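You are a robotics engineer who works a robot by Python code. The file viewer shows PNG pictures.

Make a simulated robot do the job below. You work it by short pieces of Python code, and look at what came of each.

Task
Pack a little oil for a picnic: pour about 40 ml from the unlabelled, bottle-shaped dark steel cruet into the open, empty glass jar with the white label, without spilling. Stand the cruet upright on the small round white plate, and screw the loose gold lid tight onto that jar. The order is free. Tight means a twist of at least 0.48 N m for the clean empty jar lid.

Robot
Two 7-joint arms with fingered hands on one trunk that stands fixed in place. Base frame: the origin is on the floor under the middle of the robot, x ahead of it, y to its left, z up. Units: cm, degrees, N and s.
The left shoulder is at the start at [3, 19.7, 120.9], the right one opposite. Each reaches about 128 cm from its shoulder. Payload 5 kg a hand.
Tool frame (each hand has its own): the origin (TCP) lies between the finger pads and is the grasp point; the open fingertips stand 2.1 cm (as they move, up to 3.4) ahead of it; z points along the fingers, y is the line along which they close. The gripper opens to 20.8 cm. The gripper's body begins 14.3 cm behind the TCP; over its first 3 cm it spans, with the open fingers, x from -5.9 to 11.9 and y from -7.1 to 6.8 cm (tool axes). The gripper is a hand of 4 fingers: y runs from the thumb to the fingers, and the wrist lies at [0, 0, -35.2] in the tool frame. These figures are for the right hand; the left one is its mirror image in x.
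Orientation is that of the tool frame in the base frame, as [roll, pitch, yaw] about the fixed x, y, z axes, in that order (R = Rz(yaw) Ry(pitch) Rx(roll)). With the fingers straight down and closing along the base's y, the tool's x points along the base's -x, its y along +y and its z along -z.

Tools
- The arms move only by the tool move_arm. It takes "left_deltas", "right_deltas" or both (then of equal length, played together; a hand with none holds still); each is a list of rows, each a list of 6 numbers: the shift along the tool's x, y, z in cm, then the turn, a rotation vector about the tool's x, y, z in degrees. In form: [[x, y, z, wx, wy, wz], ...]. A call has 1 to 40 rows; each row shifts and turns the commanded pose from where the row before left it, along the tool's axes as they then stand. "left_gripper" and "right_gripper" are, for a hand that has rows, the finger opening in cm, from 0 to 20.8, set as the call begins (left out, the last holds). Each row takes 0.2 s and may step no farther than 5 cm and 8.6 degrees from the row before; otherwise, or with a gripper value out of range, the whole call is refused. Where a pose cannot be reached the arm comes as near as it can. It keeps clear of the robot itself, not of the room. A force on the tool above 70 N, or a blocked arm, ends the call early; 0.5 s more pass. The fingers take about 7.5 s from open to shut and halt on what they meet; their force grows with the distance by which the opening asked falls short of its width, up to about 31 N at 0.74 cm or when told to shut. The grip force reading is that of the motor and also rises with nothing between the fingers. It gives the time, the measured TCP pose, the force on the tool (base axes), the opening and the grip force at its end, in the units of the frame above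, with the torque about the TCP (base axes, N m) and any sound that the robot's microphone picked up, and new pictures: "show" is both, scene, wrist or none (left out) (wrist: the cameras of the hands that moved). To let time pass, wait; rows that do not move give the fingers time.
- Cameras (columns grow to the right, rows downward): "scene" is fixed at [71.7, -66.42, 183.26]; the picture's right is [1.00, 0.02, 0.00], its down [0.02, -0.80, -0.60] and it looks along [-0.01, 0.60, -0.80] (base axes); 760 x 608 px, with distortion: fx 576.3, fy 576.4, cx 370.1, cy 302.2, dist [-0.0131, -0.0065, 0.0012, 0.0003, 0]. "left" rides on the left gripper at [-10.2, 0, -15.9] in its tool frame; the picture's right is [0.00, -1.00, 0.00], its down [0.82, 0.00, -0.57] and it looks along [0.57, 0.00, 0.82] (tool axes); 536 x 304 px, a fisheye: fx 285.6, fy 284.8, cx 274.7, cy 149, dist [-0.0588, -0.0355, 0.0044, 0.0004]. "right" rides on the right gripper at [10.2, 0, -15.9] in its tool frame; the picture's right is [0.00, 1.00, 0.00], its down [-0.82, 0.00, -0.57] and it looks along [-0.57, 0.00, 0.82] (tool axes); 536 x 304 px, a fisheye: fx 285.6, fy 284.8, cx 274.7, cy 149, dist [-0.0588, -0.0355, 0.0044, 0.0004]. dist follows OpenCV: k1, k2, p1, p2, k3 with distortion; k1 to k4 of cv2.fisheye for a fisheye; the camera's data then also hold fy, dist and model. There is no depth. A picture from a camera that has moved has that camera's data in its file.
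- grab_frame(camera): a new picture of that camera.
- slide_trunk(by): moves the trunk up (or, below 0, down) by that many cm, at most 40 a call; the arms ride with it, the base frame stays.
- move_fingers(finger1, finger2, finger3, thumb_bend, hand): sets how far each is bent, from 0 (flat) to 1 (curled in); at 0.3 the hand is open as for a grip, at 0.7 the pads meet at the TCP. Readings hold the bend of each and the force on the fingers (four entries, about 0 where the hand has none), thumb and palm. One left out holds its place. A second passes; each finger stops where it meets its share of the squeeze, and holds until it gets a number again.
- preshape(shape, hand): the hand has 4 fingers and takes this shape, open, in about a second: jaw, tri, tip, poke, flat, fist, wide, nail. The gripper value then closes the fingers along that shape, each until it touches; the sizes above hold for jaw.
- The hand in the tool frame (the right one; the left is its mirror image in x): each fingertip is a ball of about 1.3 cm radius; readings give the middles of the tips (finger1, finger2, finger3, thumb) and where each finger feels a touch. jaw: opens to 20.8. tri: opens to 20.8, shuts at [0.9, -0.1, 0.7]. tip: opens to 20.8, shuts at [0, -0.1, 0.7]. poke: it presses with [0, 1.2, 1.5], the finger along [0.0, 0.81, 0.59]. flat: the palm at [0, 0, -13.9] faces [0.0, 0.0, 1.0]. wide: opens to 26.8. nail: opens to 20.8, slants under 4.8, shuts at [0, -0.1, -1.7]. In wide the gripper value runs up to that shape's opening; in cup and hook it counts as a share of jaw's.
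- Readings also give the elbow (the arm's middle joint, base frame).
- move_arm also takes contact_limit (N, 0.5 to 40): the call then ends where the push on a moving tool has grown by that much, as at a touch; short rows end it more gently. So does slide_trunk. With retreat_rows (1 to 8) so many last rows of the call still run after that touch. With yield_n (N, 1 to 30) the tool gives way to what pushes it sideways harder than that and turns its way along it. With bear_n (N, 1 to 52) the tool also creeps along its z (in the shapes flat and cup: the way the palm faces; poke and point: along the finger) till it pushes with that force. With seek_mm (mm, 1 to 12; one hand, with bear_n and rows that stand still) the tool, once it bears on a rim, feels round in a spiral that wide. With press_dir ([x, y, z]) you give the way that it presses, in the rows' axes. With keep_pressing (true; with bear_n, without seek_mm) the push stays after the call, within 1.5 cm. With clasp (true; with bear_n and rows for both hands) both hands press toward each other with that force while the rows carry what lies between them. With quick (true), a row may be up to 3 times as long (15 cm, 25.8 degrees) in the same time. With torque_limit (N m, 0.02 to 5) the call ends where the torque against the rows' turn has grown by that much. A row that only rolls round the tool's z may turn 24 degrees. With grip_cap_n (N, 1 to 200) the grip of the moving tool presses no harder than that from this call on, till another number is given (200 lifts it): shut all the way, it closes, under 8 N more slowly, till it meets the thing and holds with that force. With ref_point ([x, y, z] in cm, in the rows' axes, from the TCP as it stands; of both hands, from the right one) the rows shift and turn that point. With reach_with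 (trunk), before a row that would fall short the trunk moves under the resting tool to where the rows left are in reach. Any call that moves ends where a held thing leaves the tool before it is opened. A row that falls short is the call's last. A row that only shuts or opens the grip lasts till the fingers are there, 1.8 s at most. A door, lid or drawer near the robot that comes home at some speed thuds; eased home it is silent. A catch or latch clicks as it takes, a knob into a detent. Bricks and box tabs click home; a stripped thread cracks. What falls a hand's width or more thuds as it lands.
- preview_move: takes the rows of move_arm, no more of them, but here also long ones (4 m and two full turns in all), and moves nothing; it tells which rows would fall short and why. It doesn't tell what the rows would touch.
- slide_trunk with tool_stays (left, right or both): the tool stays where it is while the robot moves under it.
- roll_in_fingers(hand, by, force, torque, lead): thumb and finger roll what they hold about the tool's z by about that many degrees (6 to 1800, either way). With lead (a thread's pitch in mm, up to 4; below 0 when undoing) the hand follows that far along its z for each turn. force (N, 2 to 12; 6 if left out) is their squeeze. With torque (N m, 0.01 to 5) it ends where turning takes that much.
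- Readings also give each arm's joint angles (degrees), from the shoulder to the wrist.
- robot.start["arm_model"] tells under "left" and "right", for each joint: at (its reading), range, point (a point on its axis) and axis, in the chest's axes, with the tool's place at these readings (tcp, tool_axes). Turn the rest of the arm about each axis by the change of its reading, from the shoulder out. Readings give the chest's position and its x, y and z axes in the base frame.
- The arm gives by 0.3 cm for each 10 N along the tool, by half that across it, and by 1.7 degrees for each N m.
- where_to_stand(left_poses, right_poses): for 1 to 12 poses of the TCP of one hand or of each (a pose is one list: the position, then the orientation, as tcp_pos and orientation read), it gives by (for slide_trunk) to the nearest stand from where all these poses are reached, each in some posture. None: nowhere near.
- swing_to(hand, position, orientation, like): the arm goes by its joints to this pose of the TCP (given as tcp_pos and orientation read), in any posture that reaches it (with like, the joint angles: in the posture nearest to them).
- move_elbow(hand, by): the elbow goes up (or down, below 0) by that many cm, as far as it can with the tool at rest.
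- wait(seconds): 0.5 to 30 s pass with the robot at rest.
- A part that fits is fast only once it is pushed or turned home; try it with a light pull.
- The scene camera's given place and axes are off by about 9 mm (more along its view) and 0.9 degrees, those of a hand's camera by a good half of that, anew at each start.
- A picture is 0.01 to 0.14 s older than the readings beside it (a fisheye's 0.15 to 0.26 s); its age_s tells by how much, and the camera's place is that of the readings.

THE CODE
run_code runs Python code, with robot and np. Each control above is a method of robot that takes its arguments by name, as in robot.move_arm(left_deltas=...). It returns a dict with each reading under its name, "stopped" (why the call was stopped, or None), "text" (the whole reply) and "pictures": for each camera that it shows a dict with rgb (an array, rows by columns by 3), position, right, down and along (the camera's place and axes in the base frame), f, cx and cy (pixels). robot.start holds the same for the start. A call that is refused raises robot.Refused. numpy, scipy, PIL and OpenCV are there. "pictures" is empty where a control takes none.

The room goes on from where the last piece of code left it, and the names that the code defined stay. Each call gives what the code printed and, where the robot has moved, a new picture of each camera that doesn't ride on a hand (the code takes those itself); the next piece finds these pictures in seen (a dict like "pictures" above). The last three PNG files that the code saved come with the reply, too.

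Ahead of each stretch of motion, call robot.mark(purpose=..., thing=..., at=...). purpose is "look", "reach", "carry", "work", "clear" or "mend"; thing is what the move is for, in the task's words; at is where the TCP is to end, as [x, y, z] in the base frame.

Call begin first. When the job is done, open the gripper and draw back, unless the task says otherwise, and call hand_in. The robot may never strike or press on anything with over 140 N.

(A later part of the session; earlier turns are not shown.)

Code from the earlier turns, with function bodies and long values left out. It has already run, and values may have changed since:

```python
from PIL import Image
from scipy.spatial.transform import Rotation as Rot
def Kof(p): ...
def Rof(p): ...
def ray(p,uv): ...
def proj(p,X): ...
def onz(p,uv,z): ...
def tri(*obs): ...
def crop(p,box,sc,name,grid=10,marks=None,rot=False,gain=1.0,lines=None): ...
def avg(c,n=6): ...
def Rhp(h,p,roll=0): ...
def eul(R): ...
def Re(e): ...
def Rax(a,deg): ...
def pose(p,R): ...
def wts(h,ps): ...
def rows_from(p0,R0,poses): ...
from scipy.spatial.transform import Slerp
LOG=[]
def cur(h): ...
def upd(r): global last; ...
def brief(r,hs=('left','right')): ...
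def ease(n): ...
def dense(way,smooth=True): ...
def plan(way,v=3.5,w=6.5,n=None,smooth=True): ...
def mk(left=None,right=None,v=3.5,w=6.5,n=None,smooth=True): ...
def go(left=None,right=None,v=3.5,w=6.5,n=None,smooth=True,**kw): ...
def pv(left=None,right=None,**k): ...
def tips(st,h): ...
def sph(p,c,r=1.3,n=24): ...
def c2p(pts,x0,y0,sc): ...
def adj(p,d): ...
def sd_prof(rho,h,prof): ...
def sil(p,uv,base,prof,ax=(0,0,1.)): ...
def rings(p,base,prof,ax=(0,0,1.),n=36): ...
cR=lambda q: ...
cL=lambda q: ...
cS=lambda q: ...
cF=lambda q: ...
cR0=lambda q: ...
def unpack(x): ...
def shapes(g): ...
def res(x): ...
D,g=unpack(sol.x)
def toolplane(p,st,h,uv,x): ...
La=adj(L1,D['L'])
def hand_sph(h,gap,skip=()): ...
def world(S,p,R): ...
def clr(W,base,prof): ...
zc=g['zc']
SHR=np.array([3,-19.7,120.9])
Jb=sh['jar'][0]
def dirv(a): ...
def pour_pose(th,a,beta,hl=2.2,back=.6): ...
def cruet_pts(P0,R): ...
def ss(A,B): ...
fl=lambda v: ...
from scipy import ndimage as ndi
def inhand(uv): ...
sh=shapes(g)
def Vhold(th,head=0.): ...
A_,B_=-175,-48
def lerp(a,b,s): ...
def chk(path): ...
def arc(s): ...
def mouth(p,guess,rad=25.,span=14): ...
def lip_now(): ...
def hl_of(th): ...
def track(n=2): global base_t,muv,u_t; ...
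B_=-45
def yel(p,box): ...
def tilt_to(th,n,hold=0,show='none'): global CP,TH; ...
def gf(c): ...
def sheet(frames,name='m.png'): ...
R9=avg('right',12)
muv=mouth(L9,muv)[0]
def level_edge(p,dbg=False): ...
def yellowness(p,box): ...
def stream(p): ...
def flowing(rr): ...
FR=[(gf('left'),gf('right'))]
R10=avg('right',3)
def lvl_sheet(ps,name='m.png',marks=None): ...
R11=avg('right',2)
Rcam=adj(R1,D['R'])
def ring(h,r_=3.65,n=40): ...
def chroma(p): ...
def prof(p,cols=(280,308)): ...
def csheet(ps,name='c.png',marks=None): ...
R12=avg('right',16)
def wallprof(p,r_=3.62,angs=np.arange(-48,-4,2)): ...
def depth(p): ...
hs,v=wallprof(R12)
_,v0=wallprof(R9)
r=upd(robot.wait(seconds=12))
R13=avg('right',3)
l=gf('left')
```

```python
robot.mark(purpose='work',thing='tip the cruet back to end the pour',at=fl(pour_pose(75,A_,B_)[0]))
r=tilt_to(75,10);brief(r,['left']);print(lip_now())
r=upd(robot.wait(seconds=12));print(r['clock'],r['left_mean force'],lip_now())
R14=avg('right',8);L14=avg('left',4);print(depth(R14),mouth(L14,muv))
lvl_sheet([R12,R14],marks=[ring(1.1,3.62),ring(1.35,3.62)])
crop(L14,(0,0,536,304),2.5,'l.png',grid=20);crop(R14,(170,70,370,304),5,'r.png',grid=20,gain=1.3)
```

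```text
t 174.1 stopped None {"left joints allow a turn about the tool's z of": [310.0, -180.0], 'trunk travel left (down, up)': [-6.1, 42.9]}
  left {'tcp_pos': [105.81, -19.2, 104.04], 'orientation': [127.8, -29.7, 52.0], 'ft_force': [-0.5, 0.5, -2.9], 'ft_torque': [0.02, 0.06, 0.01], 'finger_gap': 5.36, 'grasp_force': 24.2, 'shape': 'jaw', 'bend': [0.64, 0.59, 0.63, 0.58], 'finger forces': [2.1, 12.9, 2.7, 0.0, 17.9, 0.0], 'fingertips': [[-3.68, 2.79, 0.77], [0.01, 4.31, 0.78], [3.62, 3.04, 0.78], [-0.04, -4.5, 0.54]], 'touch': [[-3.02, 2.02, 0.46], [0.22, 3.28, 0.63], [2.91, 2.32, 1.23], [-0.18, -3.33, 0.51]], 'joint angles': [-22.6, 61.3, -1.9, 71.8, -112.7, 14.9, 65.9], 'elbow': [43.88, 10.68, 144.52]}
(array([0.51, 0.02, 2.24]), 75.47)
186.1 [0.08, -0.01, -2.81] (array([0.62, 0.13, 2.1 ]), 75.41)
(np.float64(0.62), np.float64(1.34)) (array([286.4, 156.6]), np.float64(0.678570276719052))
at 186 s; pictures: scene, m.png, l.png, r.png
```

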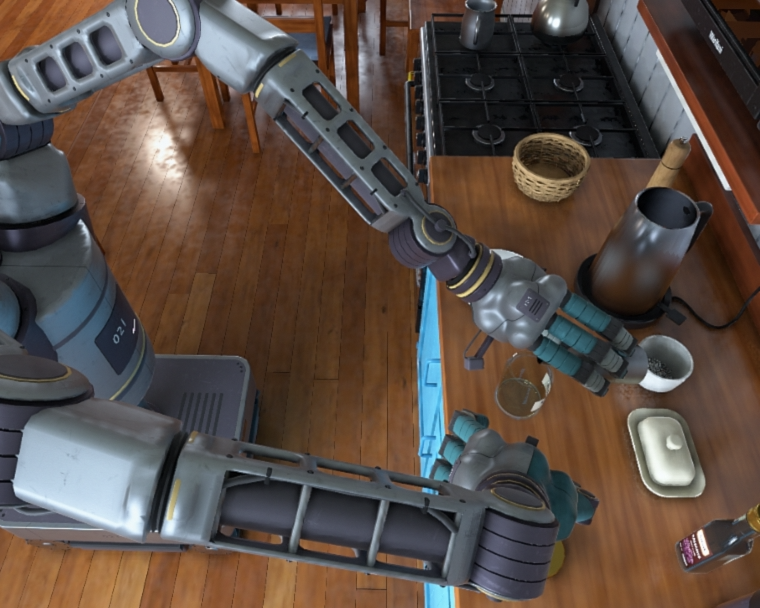

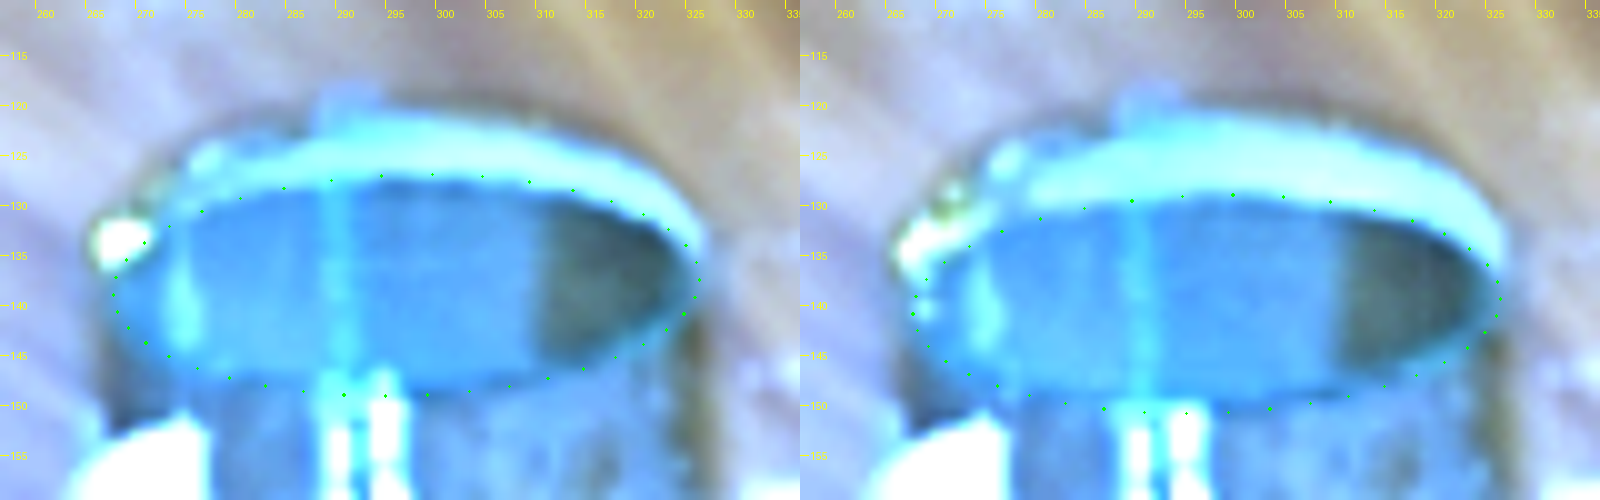

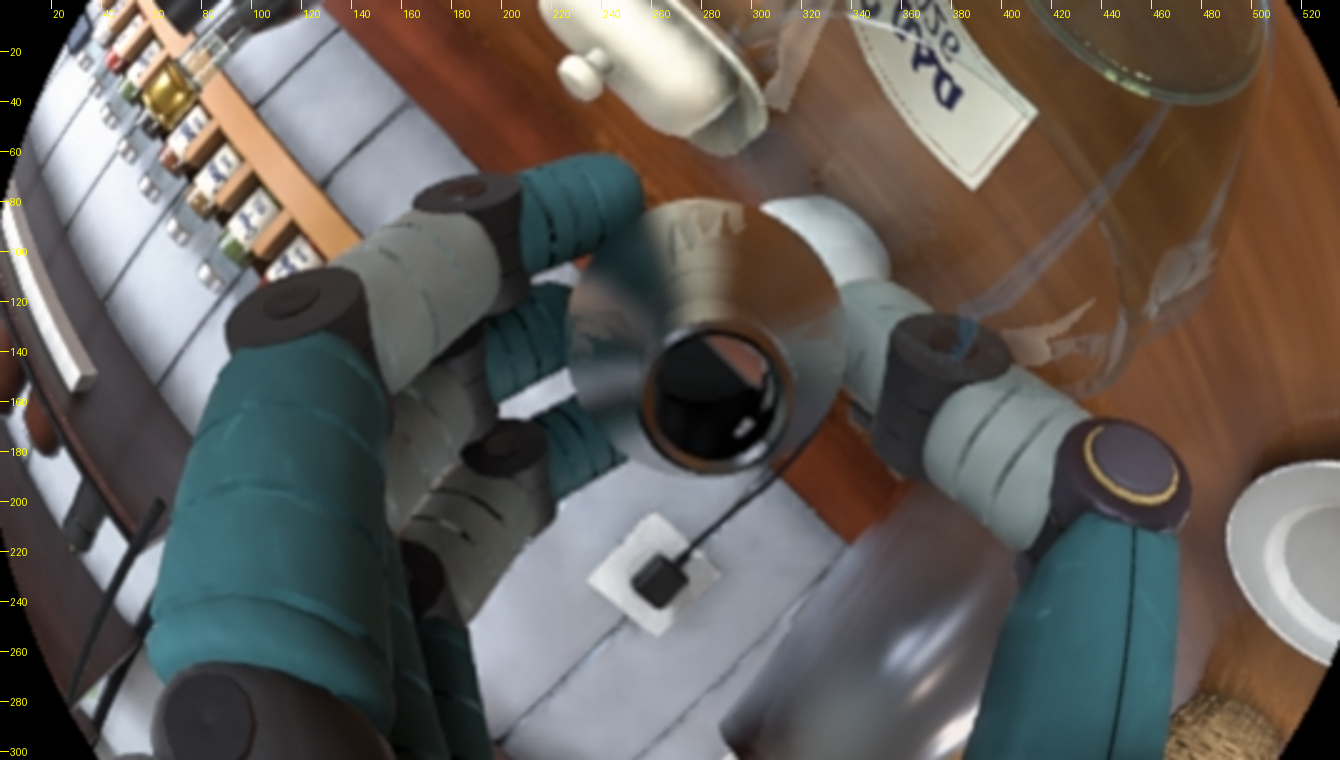

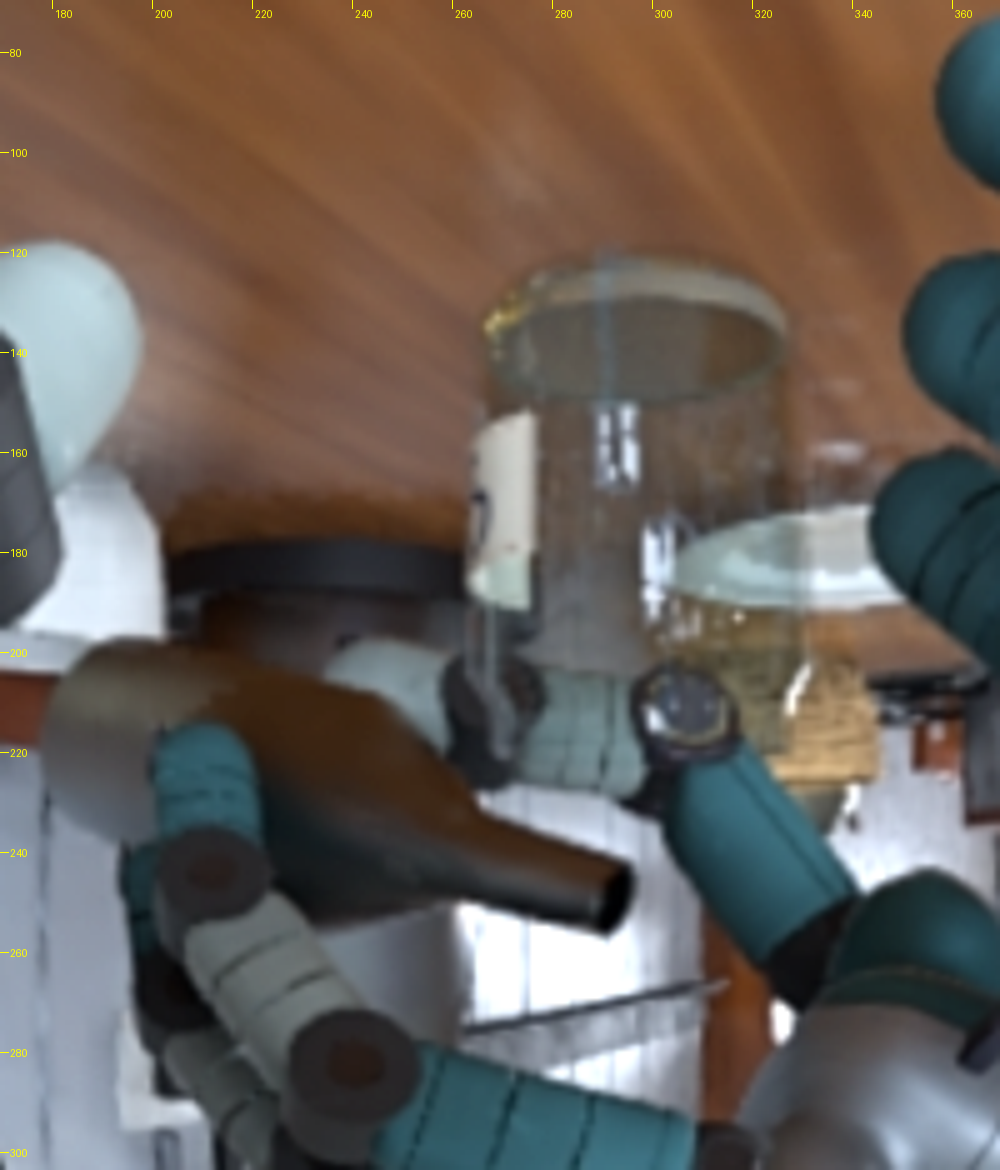

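```python
muv=mouth(L14,muv)[0];u_t,base_t,_=inhand(muv)
PLc=np.array([g['px'],g['py']+.1,zc+.5])
def stand_pose(up,hd=-35):
    R=Rax([0,0,1],hd)@Rot.align_vectors([[0,0,1.]],[Rhp(0,60)@u_t])[0].as_matrix()@Rhp(0,60)
    return PLc+[0,0,up]-R@base_t,R
P0c,R0c=cur('left');Pe,Re_=stand_pose(2.5)
sl=Slerp([0,1],Rot.from_matrix([R0c,Re_]));print(np.degrees(Rot.from_matrix(R0c.T@Re_).magnitude()))
def bez(pts,s):
    pts=[np.array(p,float) for p in pts]
    while len(pts)>1: pts=[lerp(a,b,s) for a,b in zip(pts[:-1],pts[1:])]
    return pts[0]
path=[(bez([P0c,P0c+[0,8,7],Pe+[1,-2,7],Pe],s),sl(min(1,s)).as_matrix()) for s in ease(27)]
chk(path);rows=rows_from(P0c,R0c,path);print(robot.preview_move(left_deltas=rows)['text'])
```

```text
115.32799950381539
[105.9 -18.9 104.1] 75 [ 3.   1.5 12.1  3.4  5.3  7.1 80.3]
[105.9 -18.3 104.5] 73 [ 3.2  2.  11.5  3.6  5.9  7.4 80.4]
[105.8 -17.4 105.2] 71 [ 3.5  2.7 10.5  3.9  6.9  7.9 80.5]
[105.6 -16.3 105.8] 69 [ 3.9  3.4  9.5  4.2  8.1  8.3 80.5]
[105.3 -15.1 106.4] 66 [ 4.5  4.1  8.5  4.6  9.3  8.7 80.5]
[105.  -13.9 107. ] 63 [ 5.   4.8  7.6  5.1 10.6  9.  80.4]
[104.5 -12.7 107.4] 61 [ 5.6  5.4  6.8  5.8 12.   9.2 80.4]
[104.1 -11.4 107.7] 58 [ 6.2  6.1  6.2  6.6 13.4  9.3 80.3]
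[103.5 -10.2 108. ] 55 [ 6.9  6.7  5.7  7.4 14.9  9.3 80.2]
[103.   -8.9 108.2] 52 [ 7.6  7.5  5.3  8.4 16.4  9.3 80.1]
[102.4  -7.6 108.3] 49 [ 8.4  8.3  5.1  9.5 17.9  9.3 80. ]
[101.7  -6.4 108.3] 46 [ 9.2  9.1  5.1 10.7 19.4  9.1 79.9]
[101.1  -5.1 108.3] 42 [10.   9.9  5.1 12.  20.9  8.9 79.8]
[100.4  -3.9 108.2] 39 [10.7 10.8  5.4 13.2 21.8  8.7 79.7]
[ 99.8  -2.7 108. ] 36 [11.5 11.6  5.9 14.5 22.3  8.4 79.6]
[ 99.1  -1.6 107.8] 33 [12.2 12.5  6.5 15.8 22.9  8.1 79.5]
[ 98.5  -0.5 107.5] 29 [12.9 13.4  7.2 17.  23.4  7.7 79.5]
[ 97.9   0.6 107.1] 26 [13.6 14.2  7.5 18.2 23.9  7.3 79.4]
[ 97.3   1.5 106.6] 23 [14.2 15.   7.6 19.3 24.4  6.8 79.4]
[ 96.8   2.4 106.1] 19 [14.8 15.7  7.9 20.4 24.8  6.4 79.4]
[ 96.3   3.2 105.6] 16 [15.2 16.3  8.2 21.1 25.2  5.8 79.5]
[ 95.8   3.9 104.9] 12 [15.6 16.9  8.6 21.8 25.5  5.3 79.6]
[ 95.5   4.5 104.2] 9 [15.9 17.4  9.  22.4 25.8  4.7 79.8]
[ 95.2   5.  103.5] 6 [16.1 17.8  9.3 22.9 25.9  4.1 80. ]
[ 95.    5.4 102.8] 3 [16.1 18.1  9.6 23.4 26.   3.5 80.2]
[ 94.9   5.5 102.3] 1 [16.1 18.2  9.8 23.6 26.1  3.1 80.3]
[ 94.9   5.6 102.2] 0 [16.1 18.2  9.8 23.7 26.1  3.  80.4]
every row is in reach
left fingertips at the last pose, as now bent (base frame): [[99.4, 5.7, 103.2], [97.5, 8.8, 101.6], [94.0, 9.7, 100.0], [92.4, 1.7, 101.9]]
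at 186 s; pictures: scene
```

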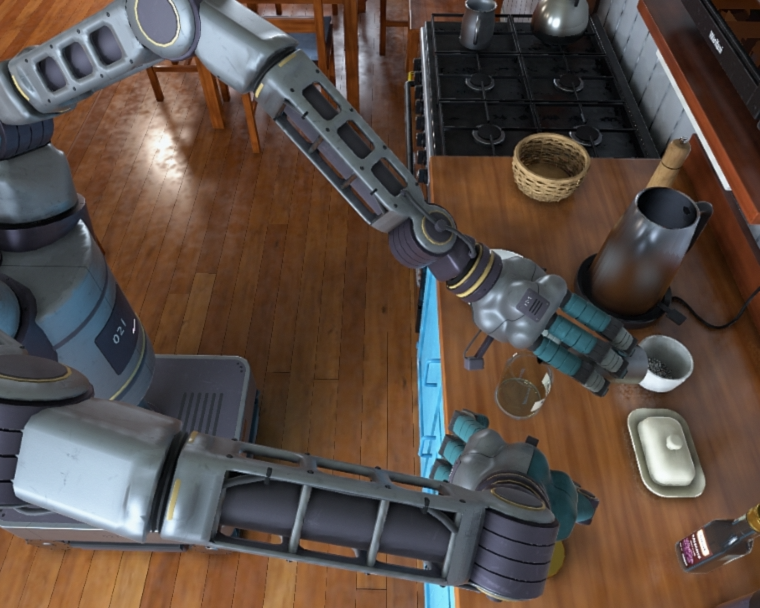

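```python
robot.mark(purpose='carry',thing='dark steel cruet to the small white plate',at=fl(stand_pose(0)[0]))
r=upd(robot.move_arm(left_deltas=rows));brief(r,['left'])
L15=avg('left',4);R15=avg('right',4);muv=mouth(L15,muv)[0];u_t,base_t,_=inhand(muv)
P0,R=cur('left');print(muv,P0+R@base_t,R@u_t)
PLring=lambda p:rings(p,np.array([g['px'],g['py'],zc]),[(g['pr'],g['ph'])])
crop(L15,(0,0,536,304),2.5,'l.png',grid=20,marks=PLring(adj(L15,D['L'])));crop(R15,(270,150,400,304),6,'r.png',grid=20,gain=1.3,marks=rings(Rcam,P0+R@base_t,sh['cruet'][1],R@u_t))
```

```text
t 192.8 stopped None {"left joints allow a turn about the tool's z of": [260.0, -140.0], 'trunk travel left (down, up)': [-6.1, 42.9]}
  left {'tcp_pos': [94.68, 5.42, 102.24], 'orientation': [-180.0, 26.2, 145.2], 'ft_force': [-0.5, -0.4, -3.0], 'ft_torque': [0.02, 0.01, 0.04], 'finger_gap': 5.3, 'grasp_force': 23.9, 'shape': 'jaw', 'bend': [0.64, 0.59, 0.63, 0.58], 'finger forces': [1.9, 13.2, 3.7, 0.0, 17.3, 0.0], 'fingertips': [[-3.68, 2.79, 0.77], [0.01, 4.31, 0.78], [3.62, 3.04, 0.78], [-0.04, -4.5, 0.54]], 'touch': [[-2.92, 1.98, 0.55], [0.18, 3.27, 0.54], [2.92, 2.28, 1.22], [-0.18, -3.33, 0.53]], 'joint angles': [2.6, 48.7, 16.8, 71.9, -28.3, 42.5, 75.8], 'elbow': [41.8, 29.71, 147.53]}
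[285.6 156.6] [94.94763249  5.13669969 94.87577875] [-4.80134134e-04 -3.32147200e-03  9.99994369e-01]
at 193 s; pictures: scene, l.png, r.png
```

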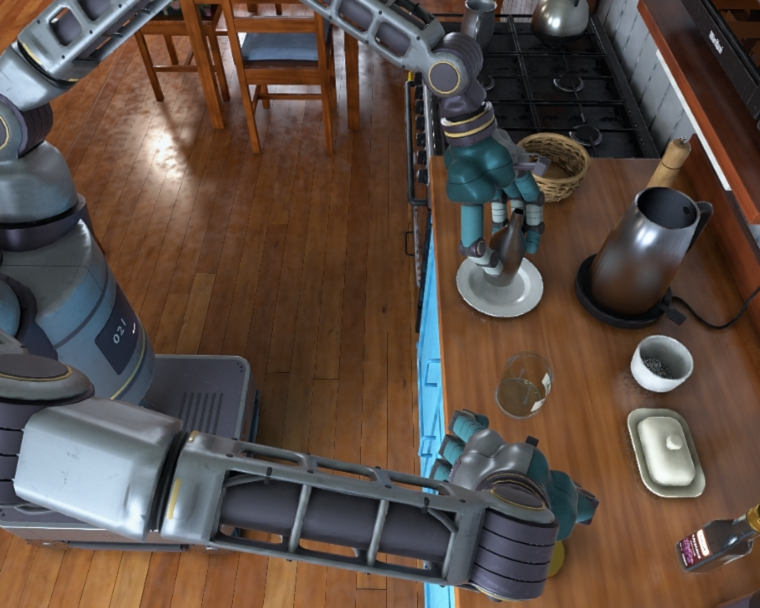

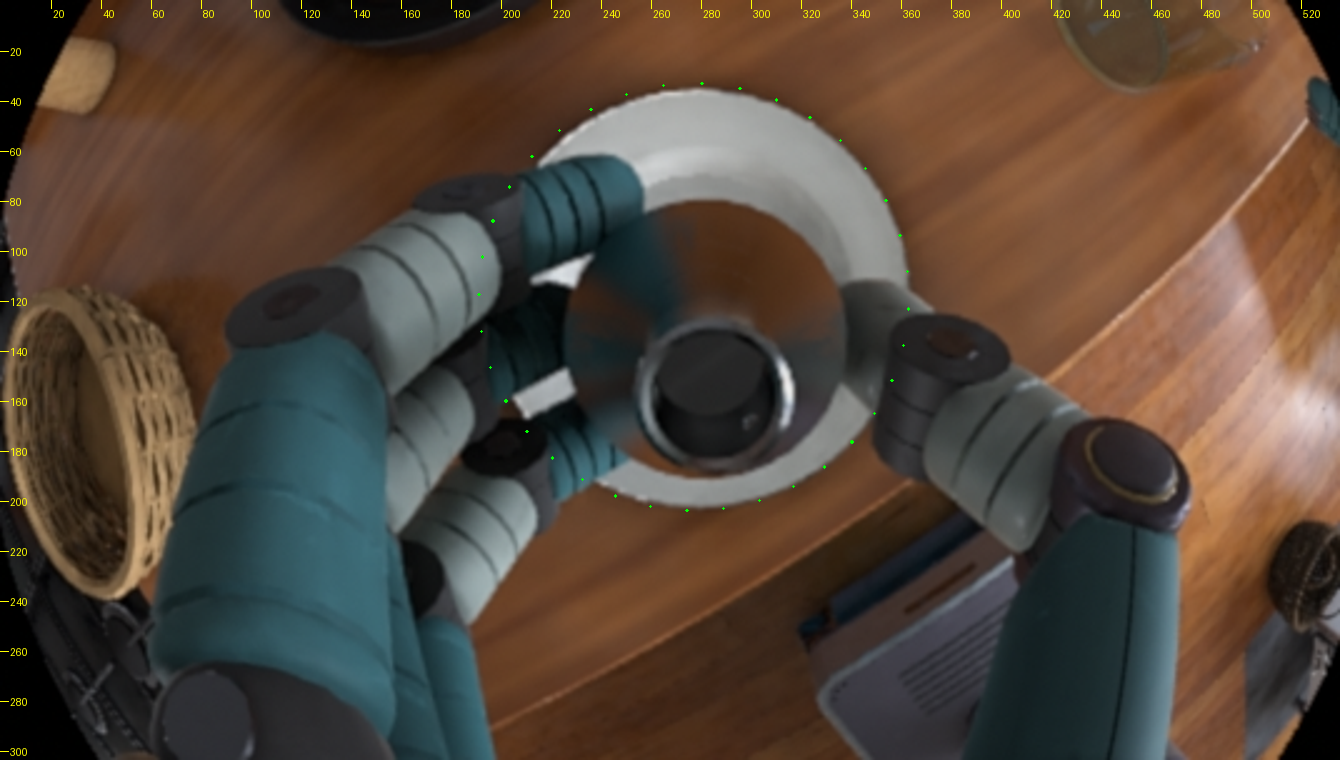

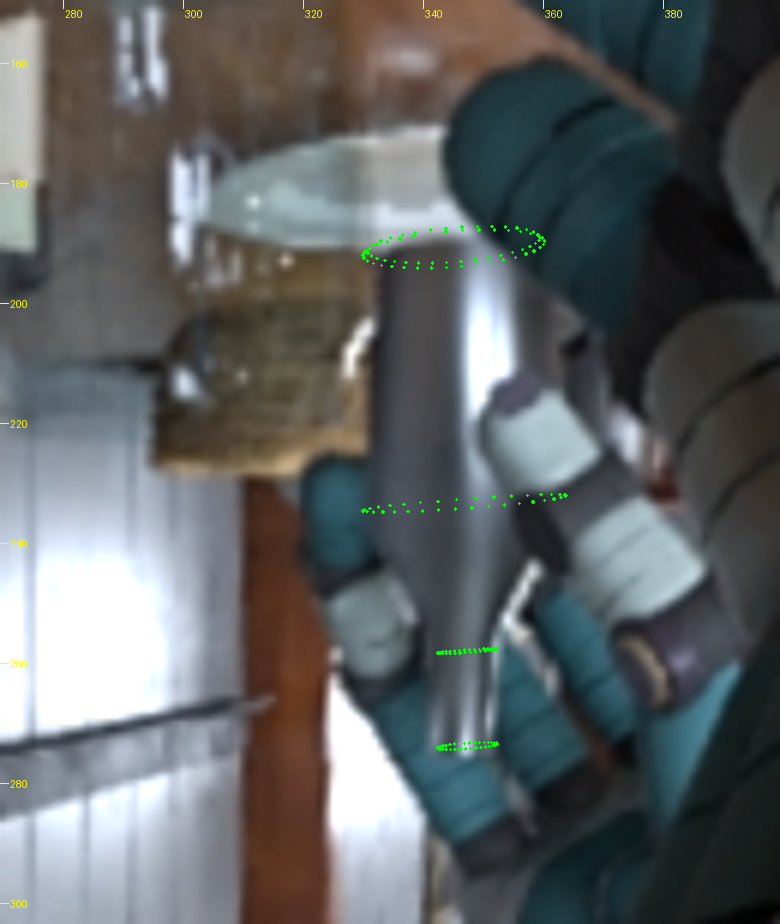

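```python
P0,R=cur('left')
R2_=R@Rax([0,1,0],-1.0)
print((R2_[:,2]),R[:,2])
dz=np.cumsum([.5,.5,.5,.4,.3]+[.15]*9)
path=[(P0+[.15*min(1,d/1.5),.05*min(1,d/1.5),-d],Slerp([0,1],Rot.from_matrix([R,R2_]))(min(1,d/1.5)).as_matrix()) for d in dz]
r=upd(robot.move_arm(left_deltas=rows_from(P0,R,path),contact_limit=3.5));brief(r,['left'])
P0,R=cur('left');print(P0+R@base_t)
L16=avg('left',2);R16=avg('right',4);print(mouth(L16,muv))
crop(R16,(270,150,400,304),6,'r.png',grid=20,gain=1.3,marks=rings(Rcam,P0+R@base_t,sh['cruet'][1]))
```

```text
[ 0.3753456  -0.26087199 -0.88941637] [ 0.36254218 -0.25197338 -0.89725837]
t 195.9 stopped stopped in row 13 (left hand): the force on the tool changed by as much as was asked; the commanded pose now lies on the row's line, as far along as the tool got {"left joints allow a turn about the tool's z of": [260.0, -140.0], 'trunk travel left (down, up)': [-6.0, 43.0]}
  left {'tcp_pos': [95.03, 5.59, 99.33], 'orientation': [-179.8, 26.7, 145.2], 'ft_force': [-1.3, -0.7, -0.3], 'ft_torque': [0.01, -0.03, 0.02], 'finger_gap': 5.3, 'grasp_force': 23.7, 'shape': 'jaw', 'bend': [0.64, 0.59, 0.63, 0.58], 'finger forces': [1.5, 13.5, 3.8, 0.1, 17.8, 0.1], 'fingertips': [[-3.68, 2.79, 0.77], [0.01, 4.31, 0.78], [3.62, 3.04, 0.78], [-0.04, -4.5, 0.54]], 'touch': [[-2.96, 1.98, 0.49], [0.21, 3.31, 0.51], [2.91, 2.3, 1.22], [-0.2, -3.32, 0.55]], 'joint angles': [3.2, 50.0, 16.0, 73.1, -28.4, 39.2, 75.5], 'elbow': [42.38, 30.25, 146.17]}
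[95.33677423  5.25069164 91.96967391]
(array([287.2, 158.6]), np.float64(0.5974986689737932))
at 196 s; pictures: scene, r.png
```

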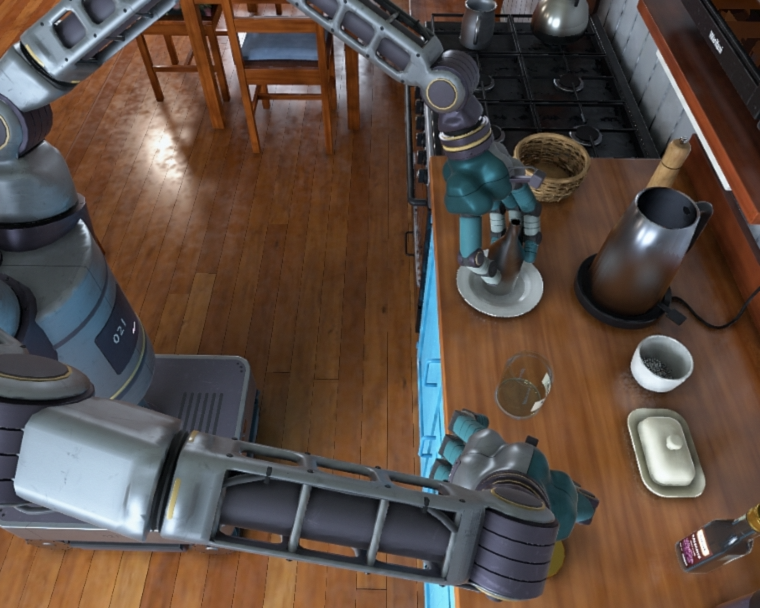

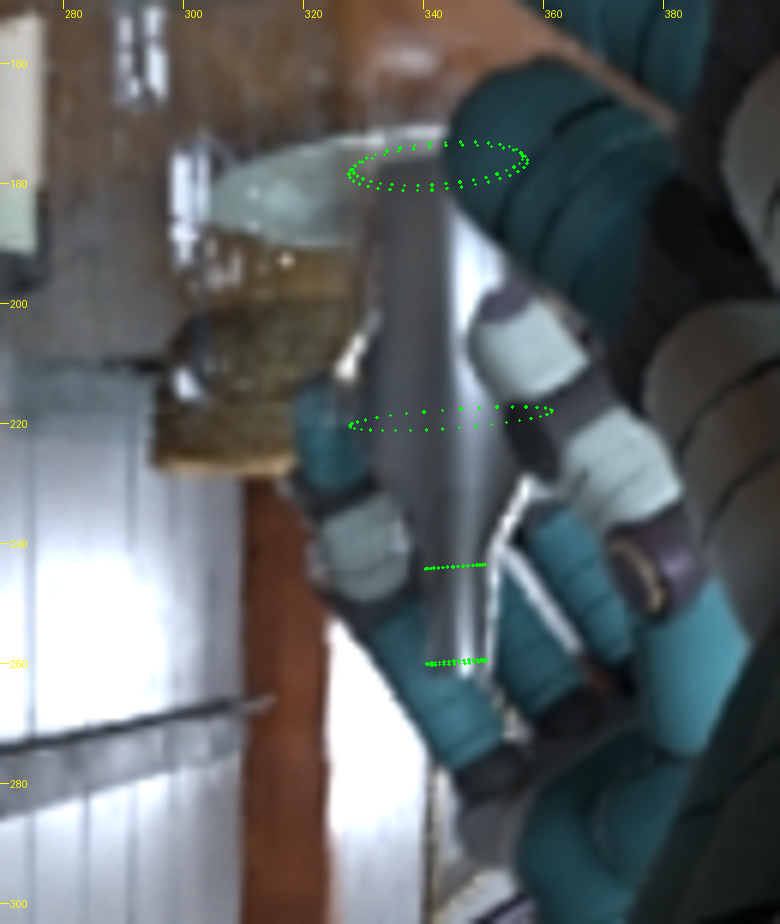

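```python
CRU=(P0+R@base_t+[-.2,0,.2],sh['cruet'][1])
robot.mark(purpose='clear',thing='dark steel cruet',at=fl(P0))
r=upd(robot.preshape(shape='tip',hand='left'));brief(r,['left'])
L17=avg('left',3);R17=avg('right',3);st17=LOG[-1]
crop(L17,(0,0,536,304),2.5,'l.png',grid=20,marks=np.r_[PLring(adj(L17,D['L'])),rings(adj(L17,D['L']),*CRU)]);crop(R17,(270,150,400,304),6,'r.png',grid=20,gain=1.3,marks=rings(Rcam,*CRU))
print('edge',onz(La,cF([(450,704),(800,655),(1045,589)]),zc))
```

```text
t 196.8 stopped None {'trunk travel left (down, up)': [-6.0, 43.0]}
  left {'tcp_pos': [95.02, 5.58, 99.36], 'orientation': [-179.8, 26.8, 145.3], 'ft_force': [0.5, 0.9, 0.2], 'ft_torque': [0.03, -0.01, 0.0], 'finger_gap': 19.54, 'grasp_force': 0.0, 'shape': 'tip', 'bend': [0.07, 0.32, 0.07, 0.32], 'finger forces': [0.1, 0.0, 0.1, 0.0, 0.1, 0.1], 'fingertips': [[-3.73, 15.27, -0.98], [-0.03, 11.19, 1.04], [3.74, 15.3, -1.07], [0.03, -11.32, 0.85]], 'joint angles': [3.2, 50.0, 16.0, 73.1, -28.4, 39.2, 75.5], 'elbow': [42.38, 30.25, 146.17]}
edge [[ 83.08387156   1.88843685  91.79571473]
 [ 83.35034134 -16.85758556  91.79571473]
 [ 83.22366242 -31.28802161  91.79571473]]
at 197 s; pictures: scene, l.png, r.png
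```

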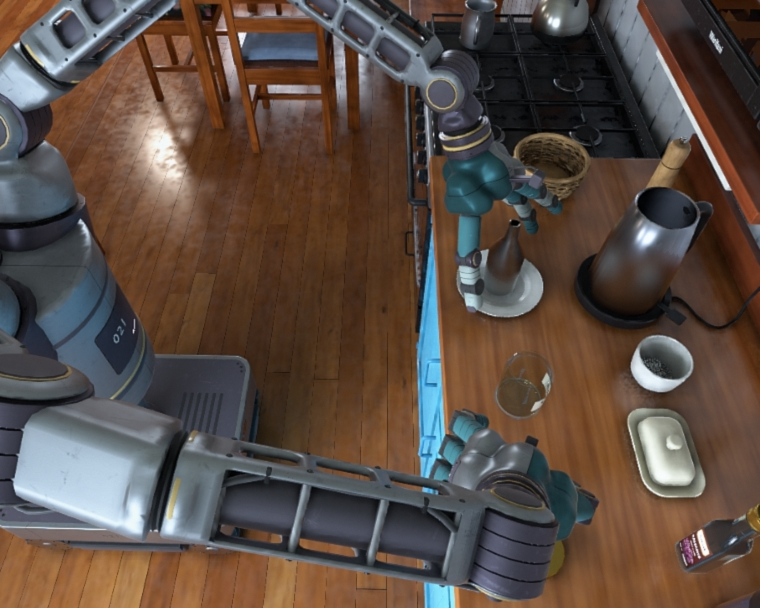

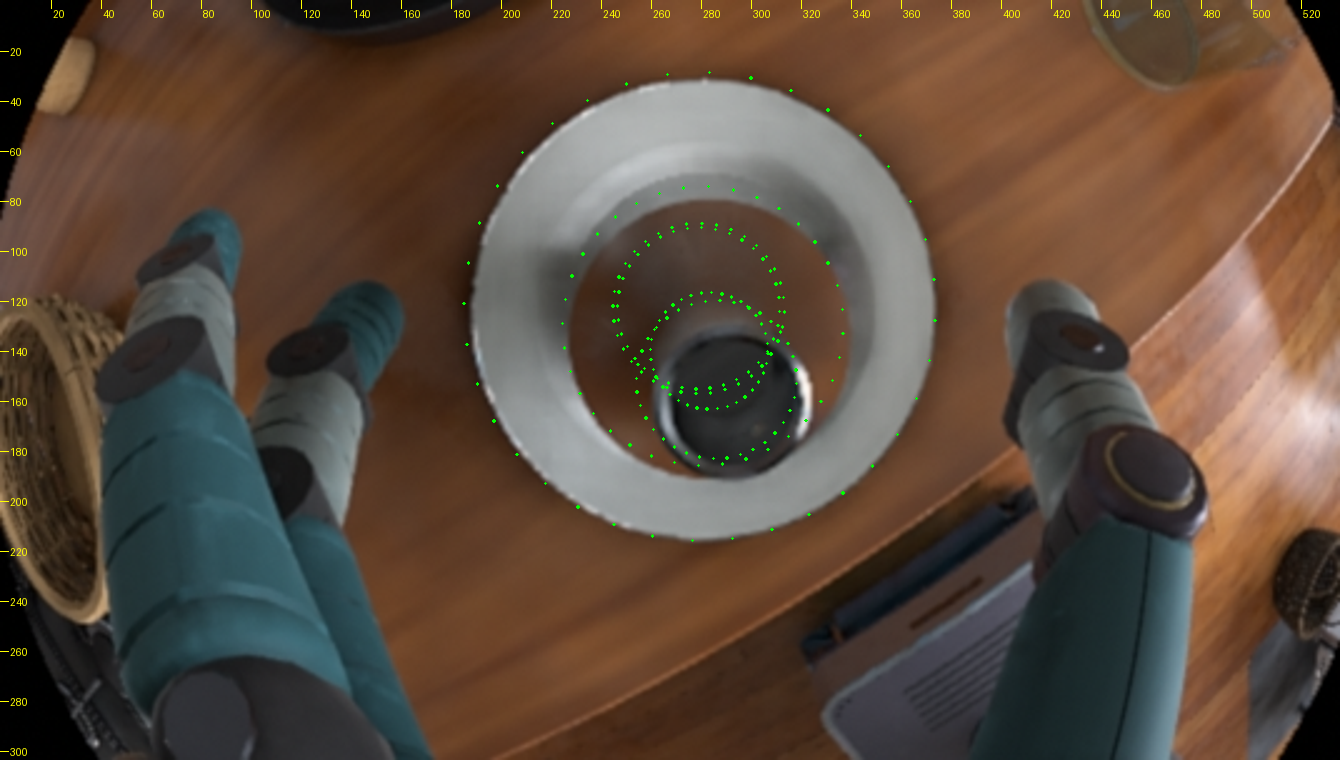

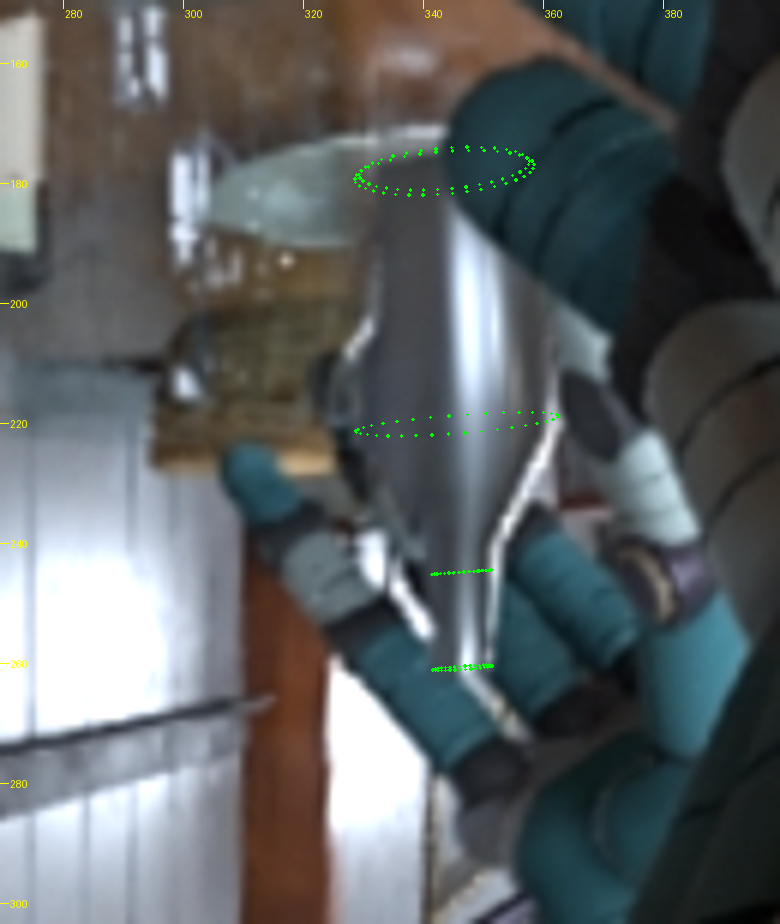

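```python
def tip_sph(gap):
    o=list(hand_sph('left',gap,skip=(0,2)))
    for x in [-3.7,3.7]:
        pts_=np.array([[x,16.4,-1.8],[x,13.3,-4.6],[x,9.7,-8.5],[x,5,-14]])
        for a,b in zip(pts_[:-1],pts_[1:]):
            for s in np.linspace(0,1,5):o.append([*lerp(a,b,s),1.7])
    return np.array(o)
J2=Jb+[-3,0,0]
HR=hand_sph('right',7.8)
def jar_grasp(J,hd,p,hgt):
    R=Rhp(hd,p);return J+[0,0,hgt]-R@[0,-.1,.72],R
for p,hgt in [(5,6),(8,5.8),(10,5.6),(14,5.3)]:
    q=jar_grasp(J2,-30,p,hgt);W=world(tip_sph(7.8),*q)
    c=min(ss(W,world(HR,J2+[0,0,11.8],Rhp(h,90))) for h in range(0,360,10))
    W0=world(tip_sph(7.8),*jar_grasp(Jb,-30,p,hgt))
    print(p,hgt,'hands',round(c,1),'counter',round((W[:,2]-W[:,3]).min()-zc,1),'cruet',clr(W0,*CRU).min().round(1))
PLATE=(np.array([g['px'],g['py'],zc]),[(8.5,0),(8.5,1.5)])
Pj,Rj=jar_grasp(Jb,-30,9,5.8)
P0c,R0c=cur('left');Ppre=Pj-7.5*Rj[:,2]
sl=Slerp([0,1],Rot.from_matrix([R0c,Rj]))
N=22
pathL=[(bez([P0c,P0c+[-21,8,4],Ppre+[-14,4,3],Ppre],s),sl(np.clip((s-.05)/.9,0,1)).as_matrix()) for s in ease(N)]
Lc=np.array([g['lx'],g['ly'],zc]);Rl=Rhp(60,90);Pl=Lc+4.4*Rl[:,1]+[0,0,2.2]
print(Pl,np.linalg.norm((Pl-SHR)[:2]))
pathR=plan([cur('right'),(Pl+[0,0,4],Rl)],n=14);pathR+= [pathR[-1]]*(N-14)
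for i,(q,q2) in enumerate(zip(pathL,pathR)):
    W=world(tip_sph(max(11,20.8-2.8*.2*i)),*q);W2=world(hand_sph('right',min(18.5,11+2.8*.2*i)),*q2)
    print(q[0].round(1),np.round([clr(W,*CRU).min(),clr(W,*sh['jar']).min(),clr(W,*PLATE).min(),(W[:,2]-W[:,3]).min()-zc,ss(W,W2),(W2[:,2]-W2[:,3]).min()-zc],1))
print(robot.preview_move(left_deltas=rows_from(P0c,R0c,pathL+[(Pj,Rj)]),right_deltas=rows_from(*cur('right'),pathR+[(Pl,Rl)]))['text'])
```

```text
5 6 hands 1.6 counter 0.8 cruet 6.3
8 5.8 hands 1.6 counter 0.8 cruet 6.2
10 5.6 hands 1.7 counter 0.7 cruet 6.1
14 5.3 hands 1.2 counter 0.6 cruet 5.9
[ 91.29475228 -42.84195989  93.99571473] 91.27712522072449
[94.4  5.8 99.5] [ 5.1 12.4  5.   5.6 21.5  3.3]
[92.7  6.4 99.8] [ 5.8 13.8  5.   5.9 22.5  3.3]
[ 90.2   6.9 100.2] [ 6.1 15.6  5.3  6.4 23.8  3.4]
[ 87.7   7.1 100.7] [ 5.9 17.3  5.7  6.8 25.1  3.4]
[ 85.4   6.9 101.1] [ 6.  18.6  6.1  7.  25.9  3.5]
[ 83.5   6.3 101.3] [ 6.1 19.4  6.5  7.  26.4  3.6]
[ 82.    5.4 101.6] [ 6.2 19.9  6.8  7.1 26.5  3.6]
[ 80.7   4.2 101.7] [ 6.2 20.1  6.9  7.  26.3  3.7]
[ 79.7   2.7 101.8] [ 6.3 19.9  7.1  6.9 25.8  3.8]
[ 79.1   1.1 101.8] [ 6.3 19.5  7.1  6.7 25.   3.9]
[ 78.7  -0.7 101.7] [ 6.5 18.8  7.2  6.5 24.   3.9]
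[ 78.6  -2.6 101.6] [ 5.8 18.   6.3  6.2 22.8  4. ]
[ 78.8  -4.5 101.5] [ 4.9 16.9  5.3  5.8 21.2  4. ]
[ 79.3  -6.5 101.3] [ 4.  15.7  4.4  5.4 19.4  4.1]
[ 80.   -8.4 101. ] [ 3.2 14.4  3.6  5.  17.4  4.1]
[ 81.  -10.2 100.7] [ 2.5 12.9  3.   4.5 15.5  4.1]
[ 82.2 -11.9 100.4] [ 2.  11.3  2.5  4.  13.7  4.1]
[ 83.7 -13.3 100. ] [ 1.3  9.4  1.9  3.4 12.   4.1]
[ 85.4 -14.6  99.6] [ 0.8  7.4  1.3  2.8 10.6  4.1]
[ 87.1 -15.5  99.2] [0.7 5.9 0.8 2.3 9.6 4.1]
[ 88.2 -15.9  99. ] [0.9 5.1 0.6 2.1 9.2 4.1]
[ 88.6 -16.   98.9] [1.  4.8 0.5 2.  9.1 4.1]
every row is in reach
left fingertips at the last pose, as now bent (base frame): [[102.0, -5.5, 101.8], [101.5, -10.2, 97.8], [101.0, -5.1, 94.5], [89.7, -30.2, 97.8]]
right fingertips at the last pose, as now bent (base frame): [[83.6, -42.8, 93.1], [85.3, -39.5, 93.1], [87.2, -36.3, 93.1], [97.3, -46.4, 93.3]]
at 197 s; pictures: scene
```

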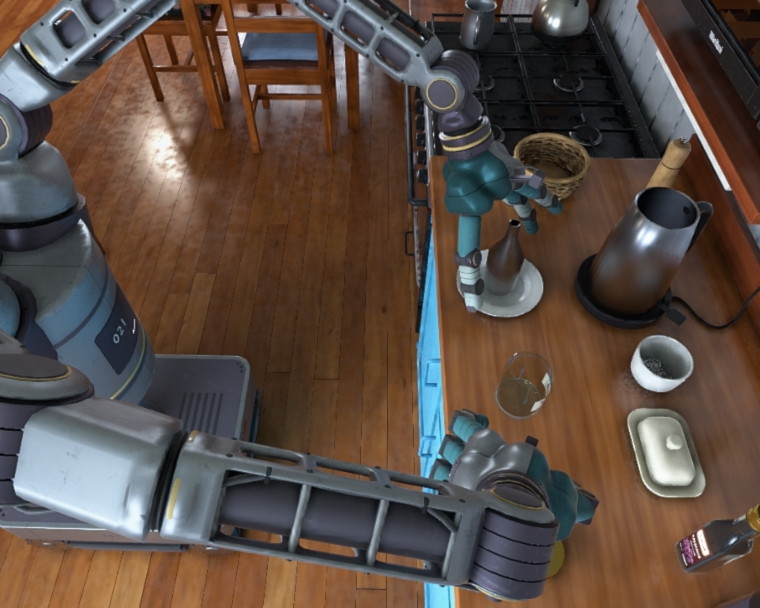

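```python
Pj,Rj=jar_grasp(Jb,-22,10,6.3)
J2=Jb+[-2.8,-1.2,0]
W=world(tip_sph(7.8),*jar_grasp(J2,-22,10,6.3));print(min(ss(W,world(HR,J2+[0,0,11.8],Rhp(h,90))) for h in range(0,360,10)),clr(W,*PLATE).min())
Ppre=Pj-4*dirv(-8)+[0,0,1.6]
sl=Slerp([0,1],Rot.from_matrix([R0c,Rj]))
pathL=[(bez([P0c,P0c+[-22,8,3],Ppre+[-19,1,4],Ppre],s),sl(np.clip((s-.05)/.9,0,1)).as_matrix()) for s in ease(N)]
fin=plan([(Ppre,Rj),(Pj,Rj)],v=1)
for i,(q,q2) in enumerate(zip(pathL+fin,pathR+[pathR[-1]]*9)):
    W=world(tip_sph(max(12,20.8-2.8*.2*i)),*q);W2=world(hand_sph('right',min(18.5,11+2.8*.2*i)),*q2)
    print(q[0].round(1),np.round([clr(W,*CRU).min(),clr(W,*sh['jar']).min(),clr(W,*PLATE).min(),(W[:,2]-W[:,3]).min()-zc,ss(W,W2),(W2[:,2]-W2[:,3]).min()-zc],1))
print(robot.preview_move(left_deltas=rows_from(P0c,R0c,pathL+[(Pj,Rj)]),right_deltas=rows_from(*cur('right'),pathR+[(Pl,Rl)]))['text'])
```

```text
1.0423502091779249 0.5635298139549414
[94.3  5.8 99.5] [ 5.1 12.4  5.   5.6 21.5  3.3]
[92.6  6.3 99.7] [ 5.7 13.8  4.9  5.8 22.5  3.3]
[ 90.    6.8 100.1] [ 5.9 15.6  5.1  6.2 23.7  3.4]
[ 87.2   6.8 100.5] [ 5.8 17.2  5.5  6.6 24.7  3.4]
[ 84.9   6.3 100.9] [ 5.9 18.3  6.   6.9 25.4  3.5]
[ 82.8   5.4 101.2] [ 6.  19.1  6.4  7.1 25.6  3.6]
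[ 81.1   4.2 101.5] [ 6.3 19.4  6.8  7.2 25.4  3.6]
[ 79.7   2.6 101.7] [ 6.6 19.4  7.2  7.3 24.8  3.7]
[ 78.7   0.7 102. ] [ 7.  19.2  7.6  7.3 23.9  3.8]
[ 78.   -1.3 102.1] [ 7.5 18.7  7.9  7.3 22.8  3.9]
[ 77.6  -3.5 102.2] [ 7.1 18.   8.1  7.2 21.5  3.9]
[ 77.6  -5.7 102.3] [ 6.8 17.1  7.5  7.1 19.9  4. ]
[ 77.9  -7.9 102.2] [ 6.4 16.1  6.8  6.9 18.   4. ]
[ 78.5 -10.2 102.2] [ 6.1 14.9  6.1  6.6 15.8  4.1]
[ 79.5 -12.3 102. ] [ 5.9 13.6  5.4  6.2 13.5  4.1]
[ 80.8 -14.2 101.8] [ 5.6 11.4  4.7  5.8 11.3  4.1]
[ 82.4 -15.9 101.5] [4.9 9.  4.  5.3 9.1 4.1]
[ 84.4 -17.3 101.2] [4.3 6.8 3.3 4.7 7.1 4.1]
[ 86.7 -18.4 100.7] [3.8 4.6 2.5 4.  5.8 4.1]
[ 88.9 -19.  100.3] [3.5 3.1 1.9 3.4 5.4 4.1]
[ 90.4 -19.2  99.9] [3.4 2.4 1.6 3.1 5.4 4.1]
[ 91.  -19.2  99.8] [3.4 2.3 1.5 3.  5.4 4.1]
[ 91.2 -19.3  99.7] [3.5 2.2 1.4 2.9 5.4 4.1]
[ 91.8 -19.4  99.5] [3.6 2.1 1.2 2.7 5.4 4.1]
[ 92.6 -19.5  99.2] [3.8 2.  0.9 2.4 5.3 4.1]
[ 93.4 -19.6  98.9] [4.1 2.  0.6 2.  5.3 4.1]
[ 94.2 -19.7  98.5] [4.4 2.1 0.3 1.7 5.2 4.1]
[ 94.8 -19.8  98.3] [4.7 2.  0.3 1.5 5.1 4.1]
[ 95.  -19.8  98.2] [4.8 2.  0.2 1.4 5.1 4.1]
every row is in reach
left fingertips at the last pose, as now bent (base frame): [[100.0, -4.8, 102.3], [100.0, -9.4, 98.2], [98.8, -4.4, 95.0], [91.1, -30.8, 98.3]]
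right fingertips at the last pose, as now bent (base frame): [[83.6, -42.8, 93.1], [85.3, -39.5, 93.1], [87.2, -36.3, 93.1], [97.3, -46.4, 93.3]]
at 197 s; pictures: scene
```

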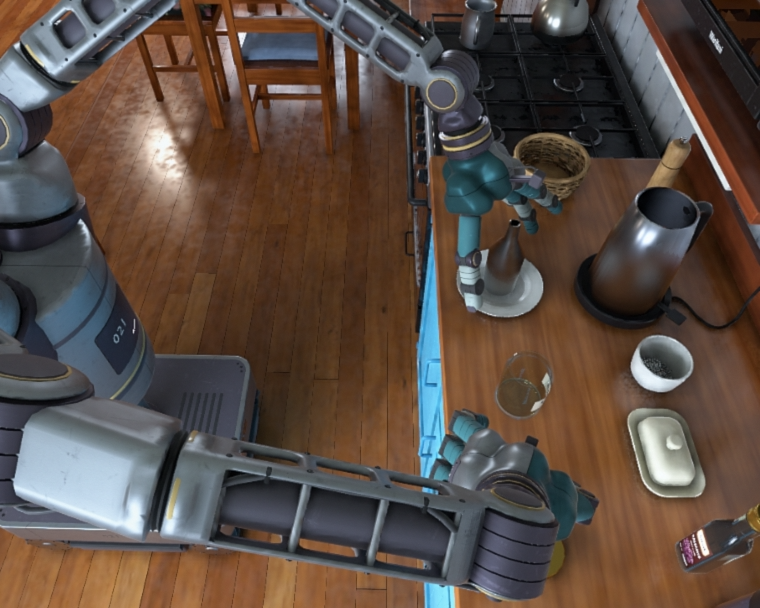

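```python
robot.mark(purpose='reach',thing='glass jar with the white label (left hand) and gold lid (right hand)',at=fl(Ppre))
r=upd(robot.slide_trunk(by=8,tool_stays='both'));brief(r)
pathR=plan([cur('right'),(Pl+[0,0,3],Rl)],n=16);pathR+= [pathR[-1]]*(N-16)
a=dict(left_deltas=rows_from(*cur('left'),pathL),right_deltas=rows_from(*cur('right'),pathR))
t=robot.preview_move(**a)['text'];print(t)
if t.startswith('every') and r['stopped'] is None:
    r=upd(robot.move_arm(**a,left_gripper=12,right_gripper=18.6));brief(r)
    L18=avg('left');R18=avg('right');S18=avg('scene');st18=LOG[-1]
    crop(L18,(0,0,536,304),2.5,'l.png',grid=20,marks=rings(adj(L18,D['L']),*sh['jar']));crop(R18,(0,0,536,304),2.5,'r.png',grid=20,marks=rings(adj(R18,D['R']),*sh['lid']))
```

```text
t 198.6 stopped the arm was blocked (the scanner: something stands in the trunk's way); the commanded pose is now the measured one {'trunk travel left (down, up)': [-7.5, 41.5], 'stops so far': 1}
  left {'tcp_pos': [94.98, 5.64, 99.41], 'orientation': [-179.7, 26.8, 145.3], 'ft_force': [-0.4, -1.3, 1.3], 'ft_torque': [0.02, 0.01, 0.02], 'finger_gap': 20.71, 'grasp_force': 0.0, 'shape': 'tip', 'bend': [0.0, 0.3, 0.0, 0.3], 'finger forces': [0.0, 0.1, 0.0, 0.1, 0.0, 0.0], 'fingertips': [[-3.69, 16.38, -1.91], [-0.04, 11.7, 0.84], [3.7, 16.31, -1.87], [0.05, -12.01, 0.6]], 'joint angles': [3.5, 50.8, 15.8, 73.5, -28.7, 37.9, 75.5], 'elbow': [42.85, 30.02, 147.16]}
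  right {'tcp_pos': [91.91, -34.38, 99.19], 'orientation': [-179.9, 35.0, -115.0], 'ft_force': [-0.9, -0.1, -0.1], 'ft_torque': [0.01, -0.01, 0.04], 'finger_gap': 10.9, 'grasp_force': 0.0, 'shape': 'jaw', 'bend': [0.49, 0.49, 0.49, 0.49], 'finger forces': [0.0, 0.0, 0.0, 0.1, 0.1, 0.0], 'fingertips': [[3.71, 6.65, 0.88], [0.04, 6.84, 0.79], [-3.69, 6.78, 0.82], [0.02, -6.97, 0.55]], 'joint angles': [31.2, 55.5, 26.9, 52.4, -6.8, 64.6, -172.6], 'elbow': [39.61, -46.44, 137.84]}
every row is in reach
left fingertips at the last pose, as now bent (base frame): [[96.0, -3.7, 103.8], [96.1, -8.8, 99.7], [94.8, -3.2, 96.5], [87.0, -30.7, 99.8]]
right fingertips at the last pose, as now bent (base frame): [[83.6, -42.8, 96.2], [85.3, -39.5, 96.2], [87.2, -36.3, 96.2], [97.3, -46.4, 96.4]]
at 199 s; pictures: scene
```

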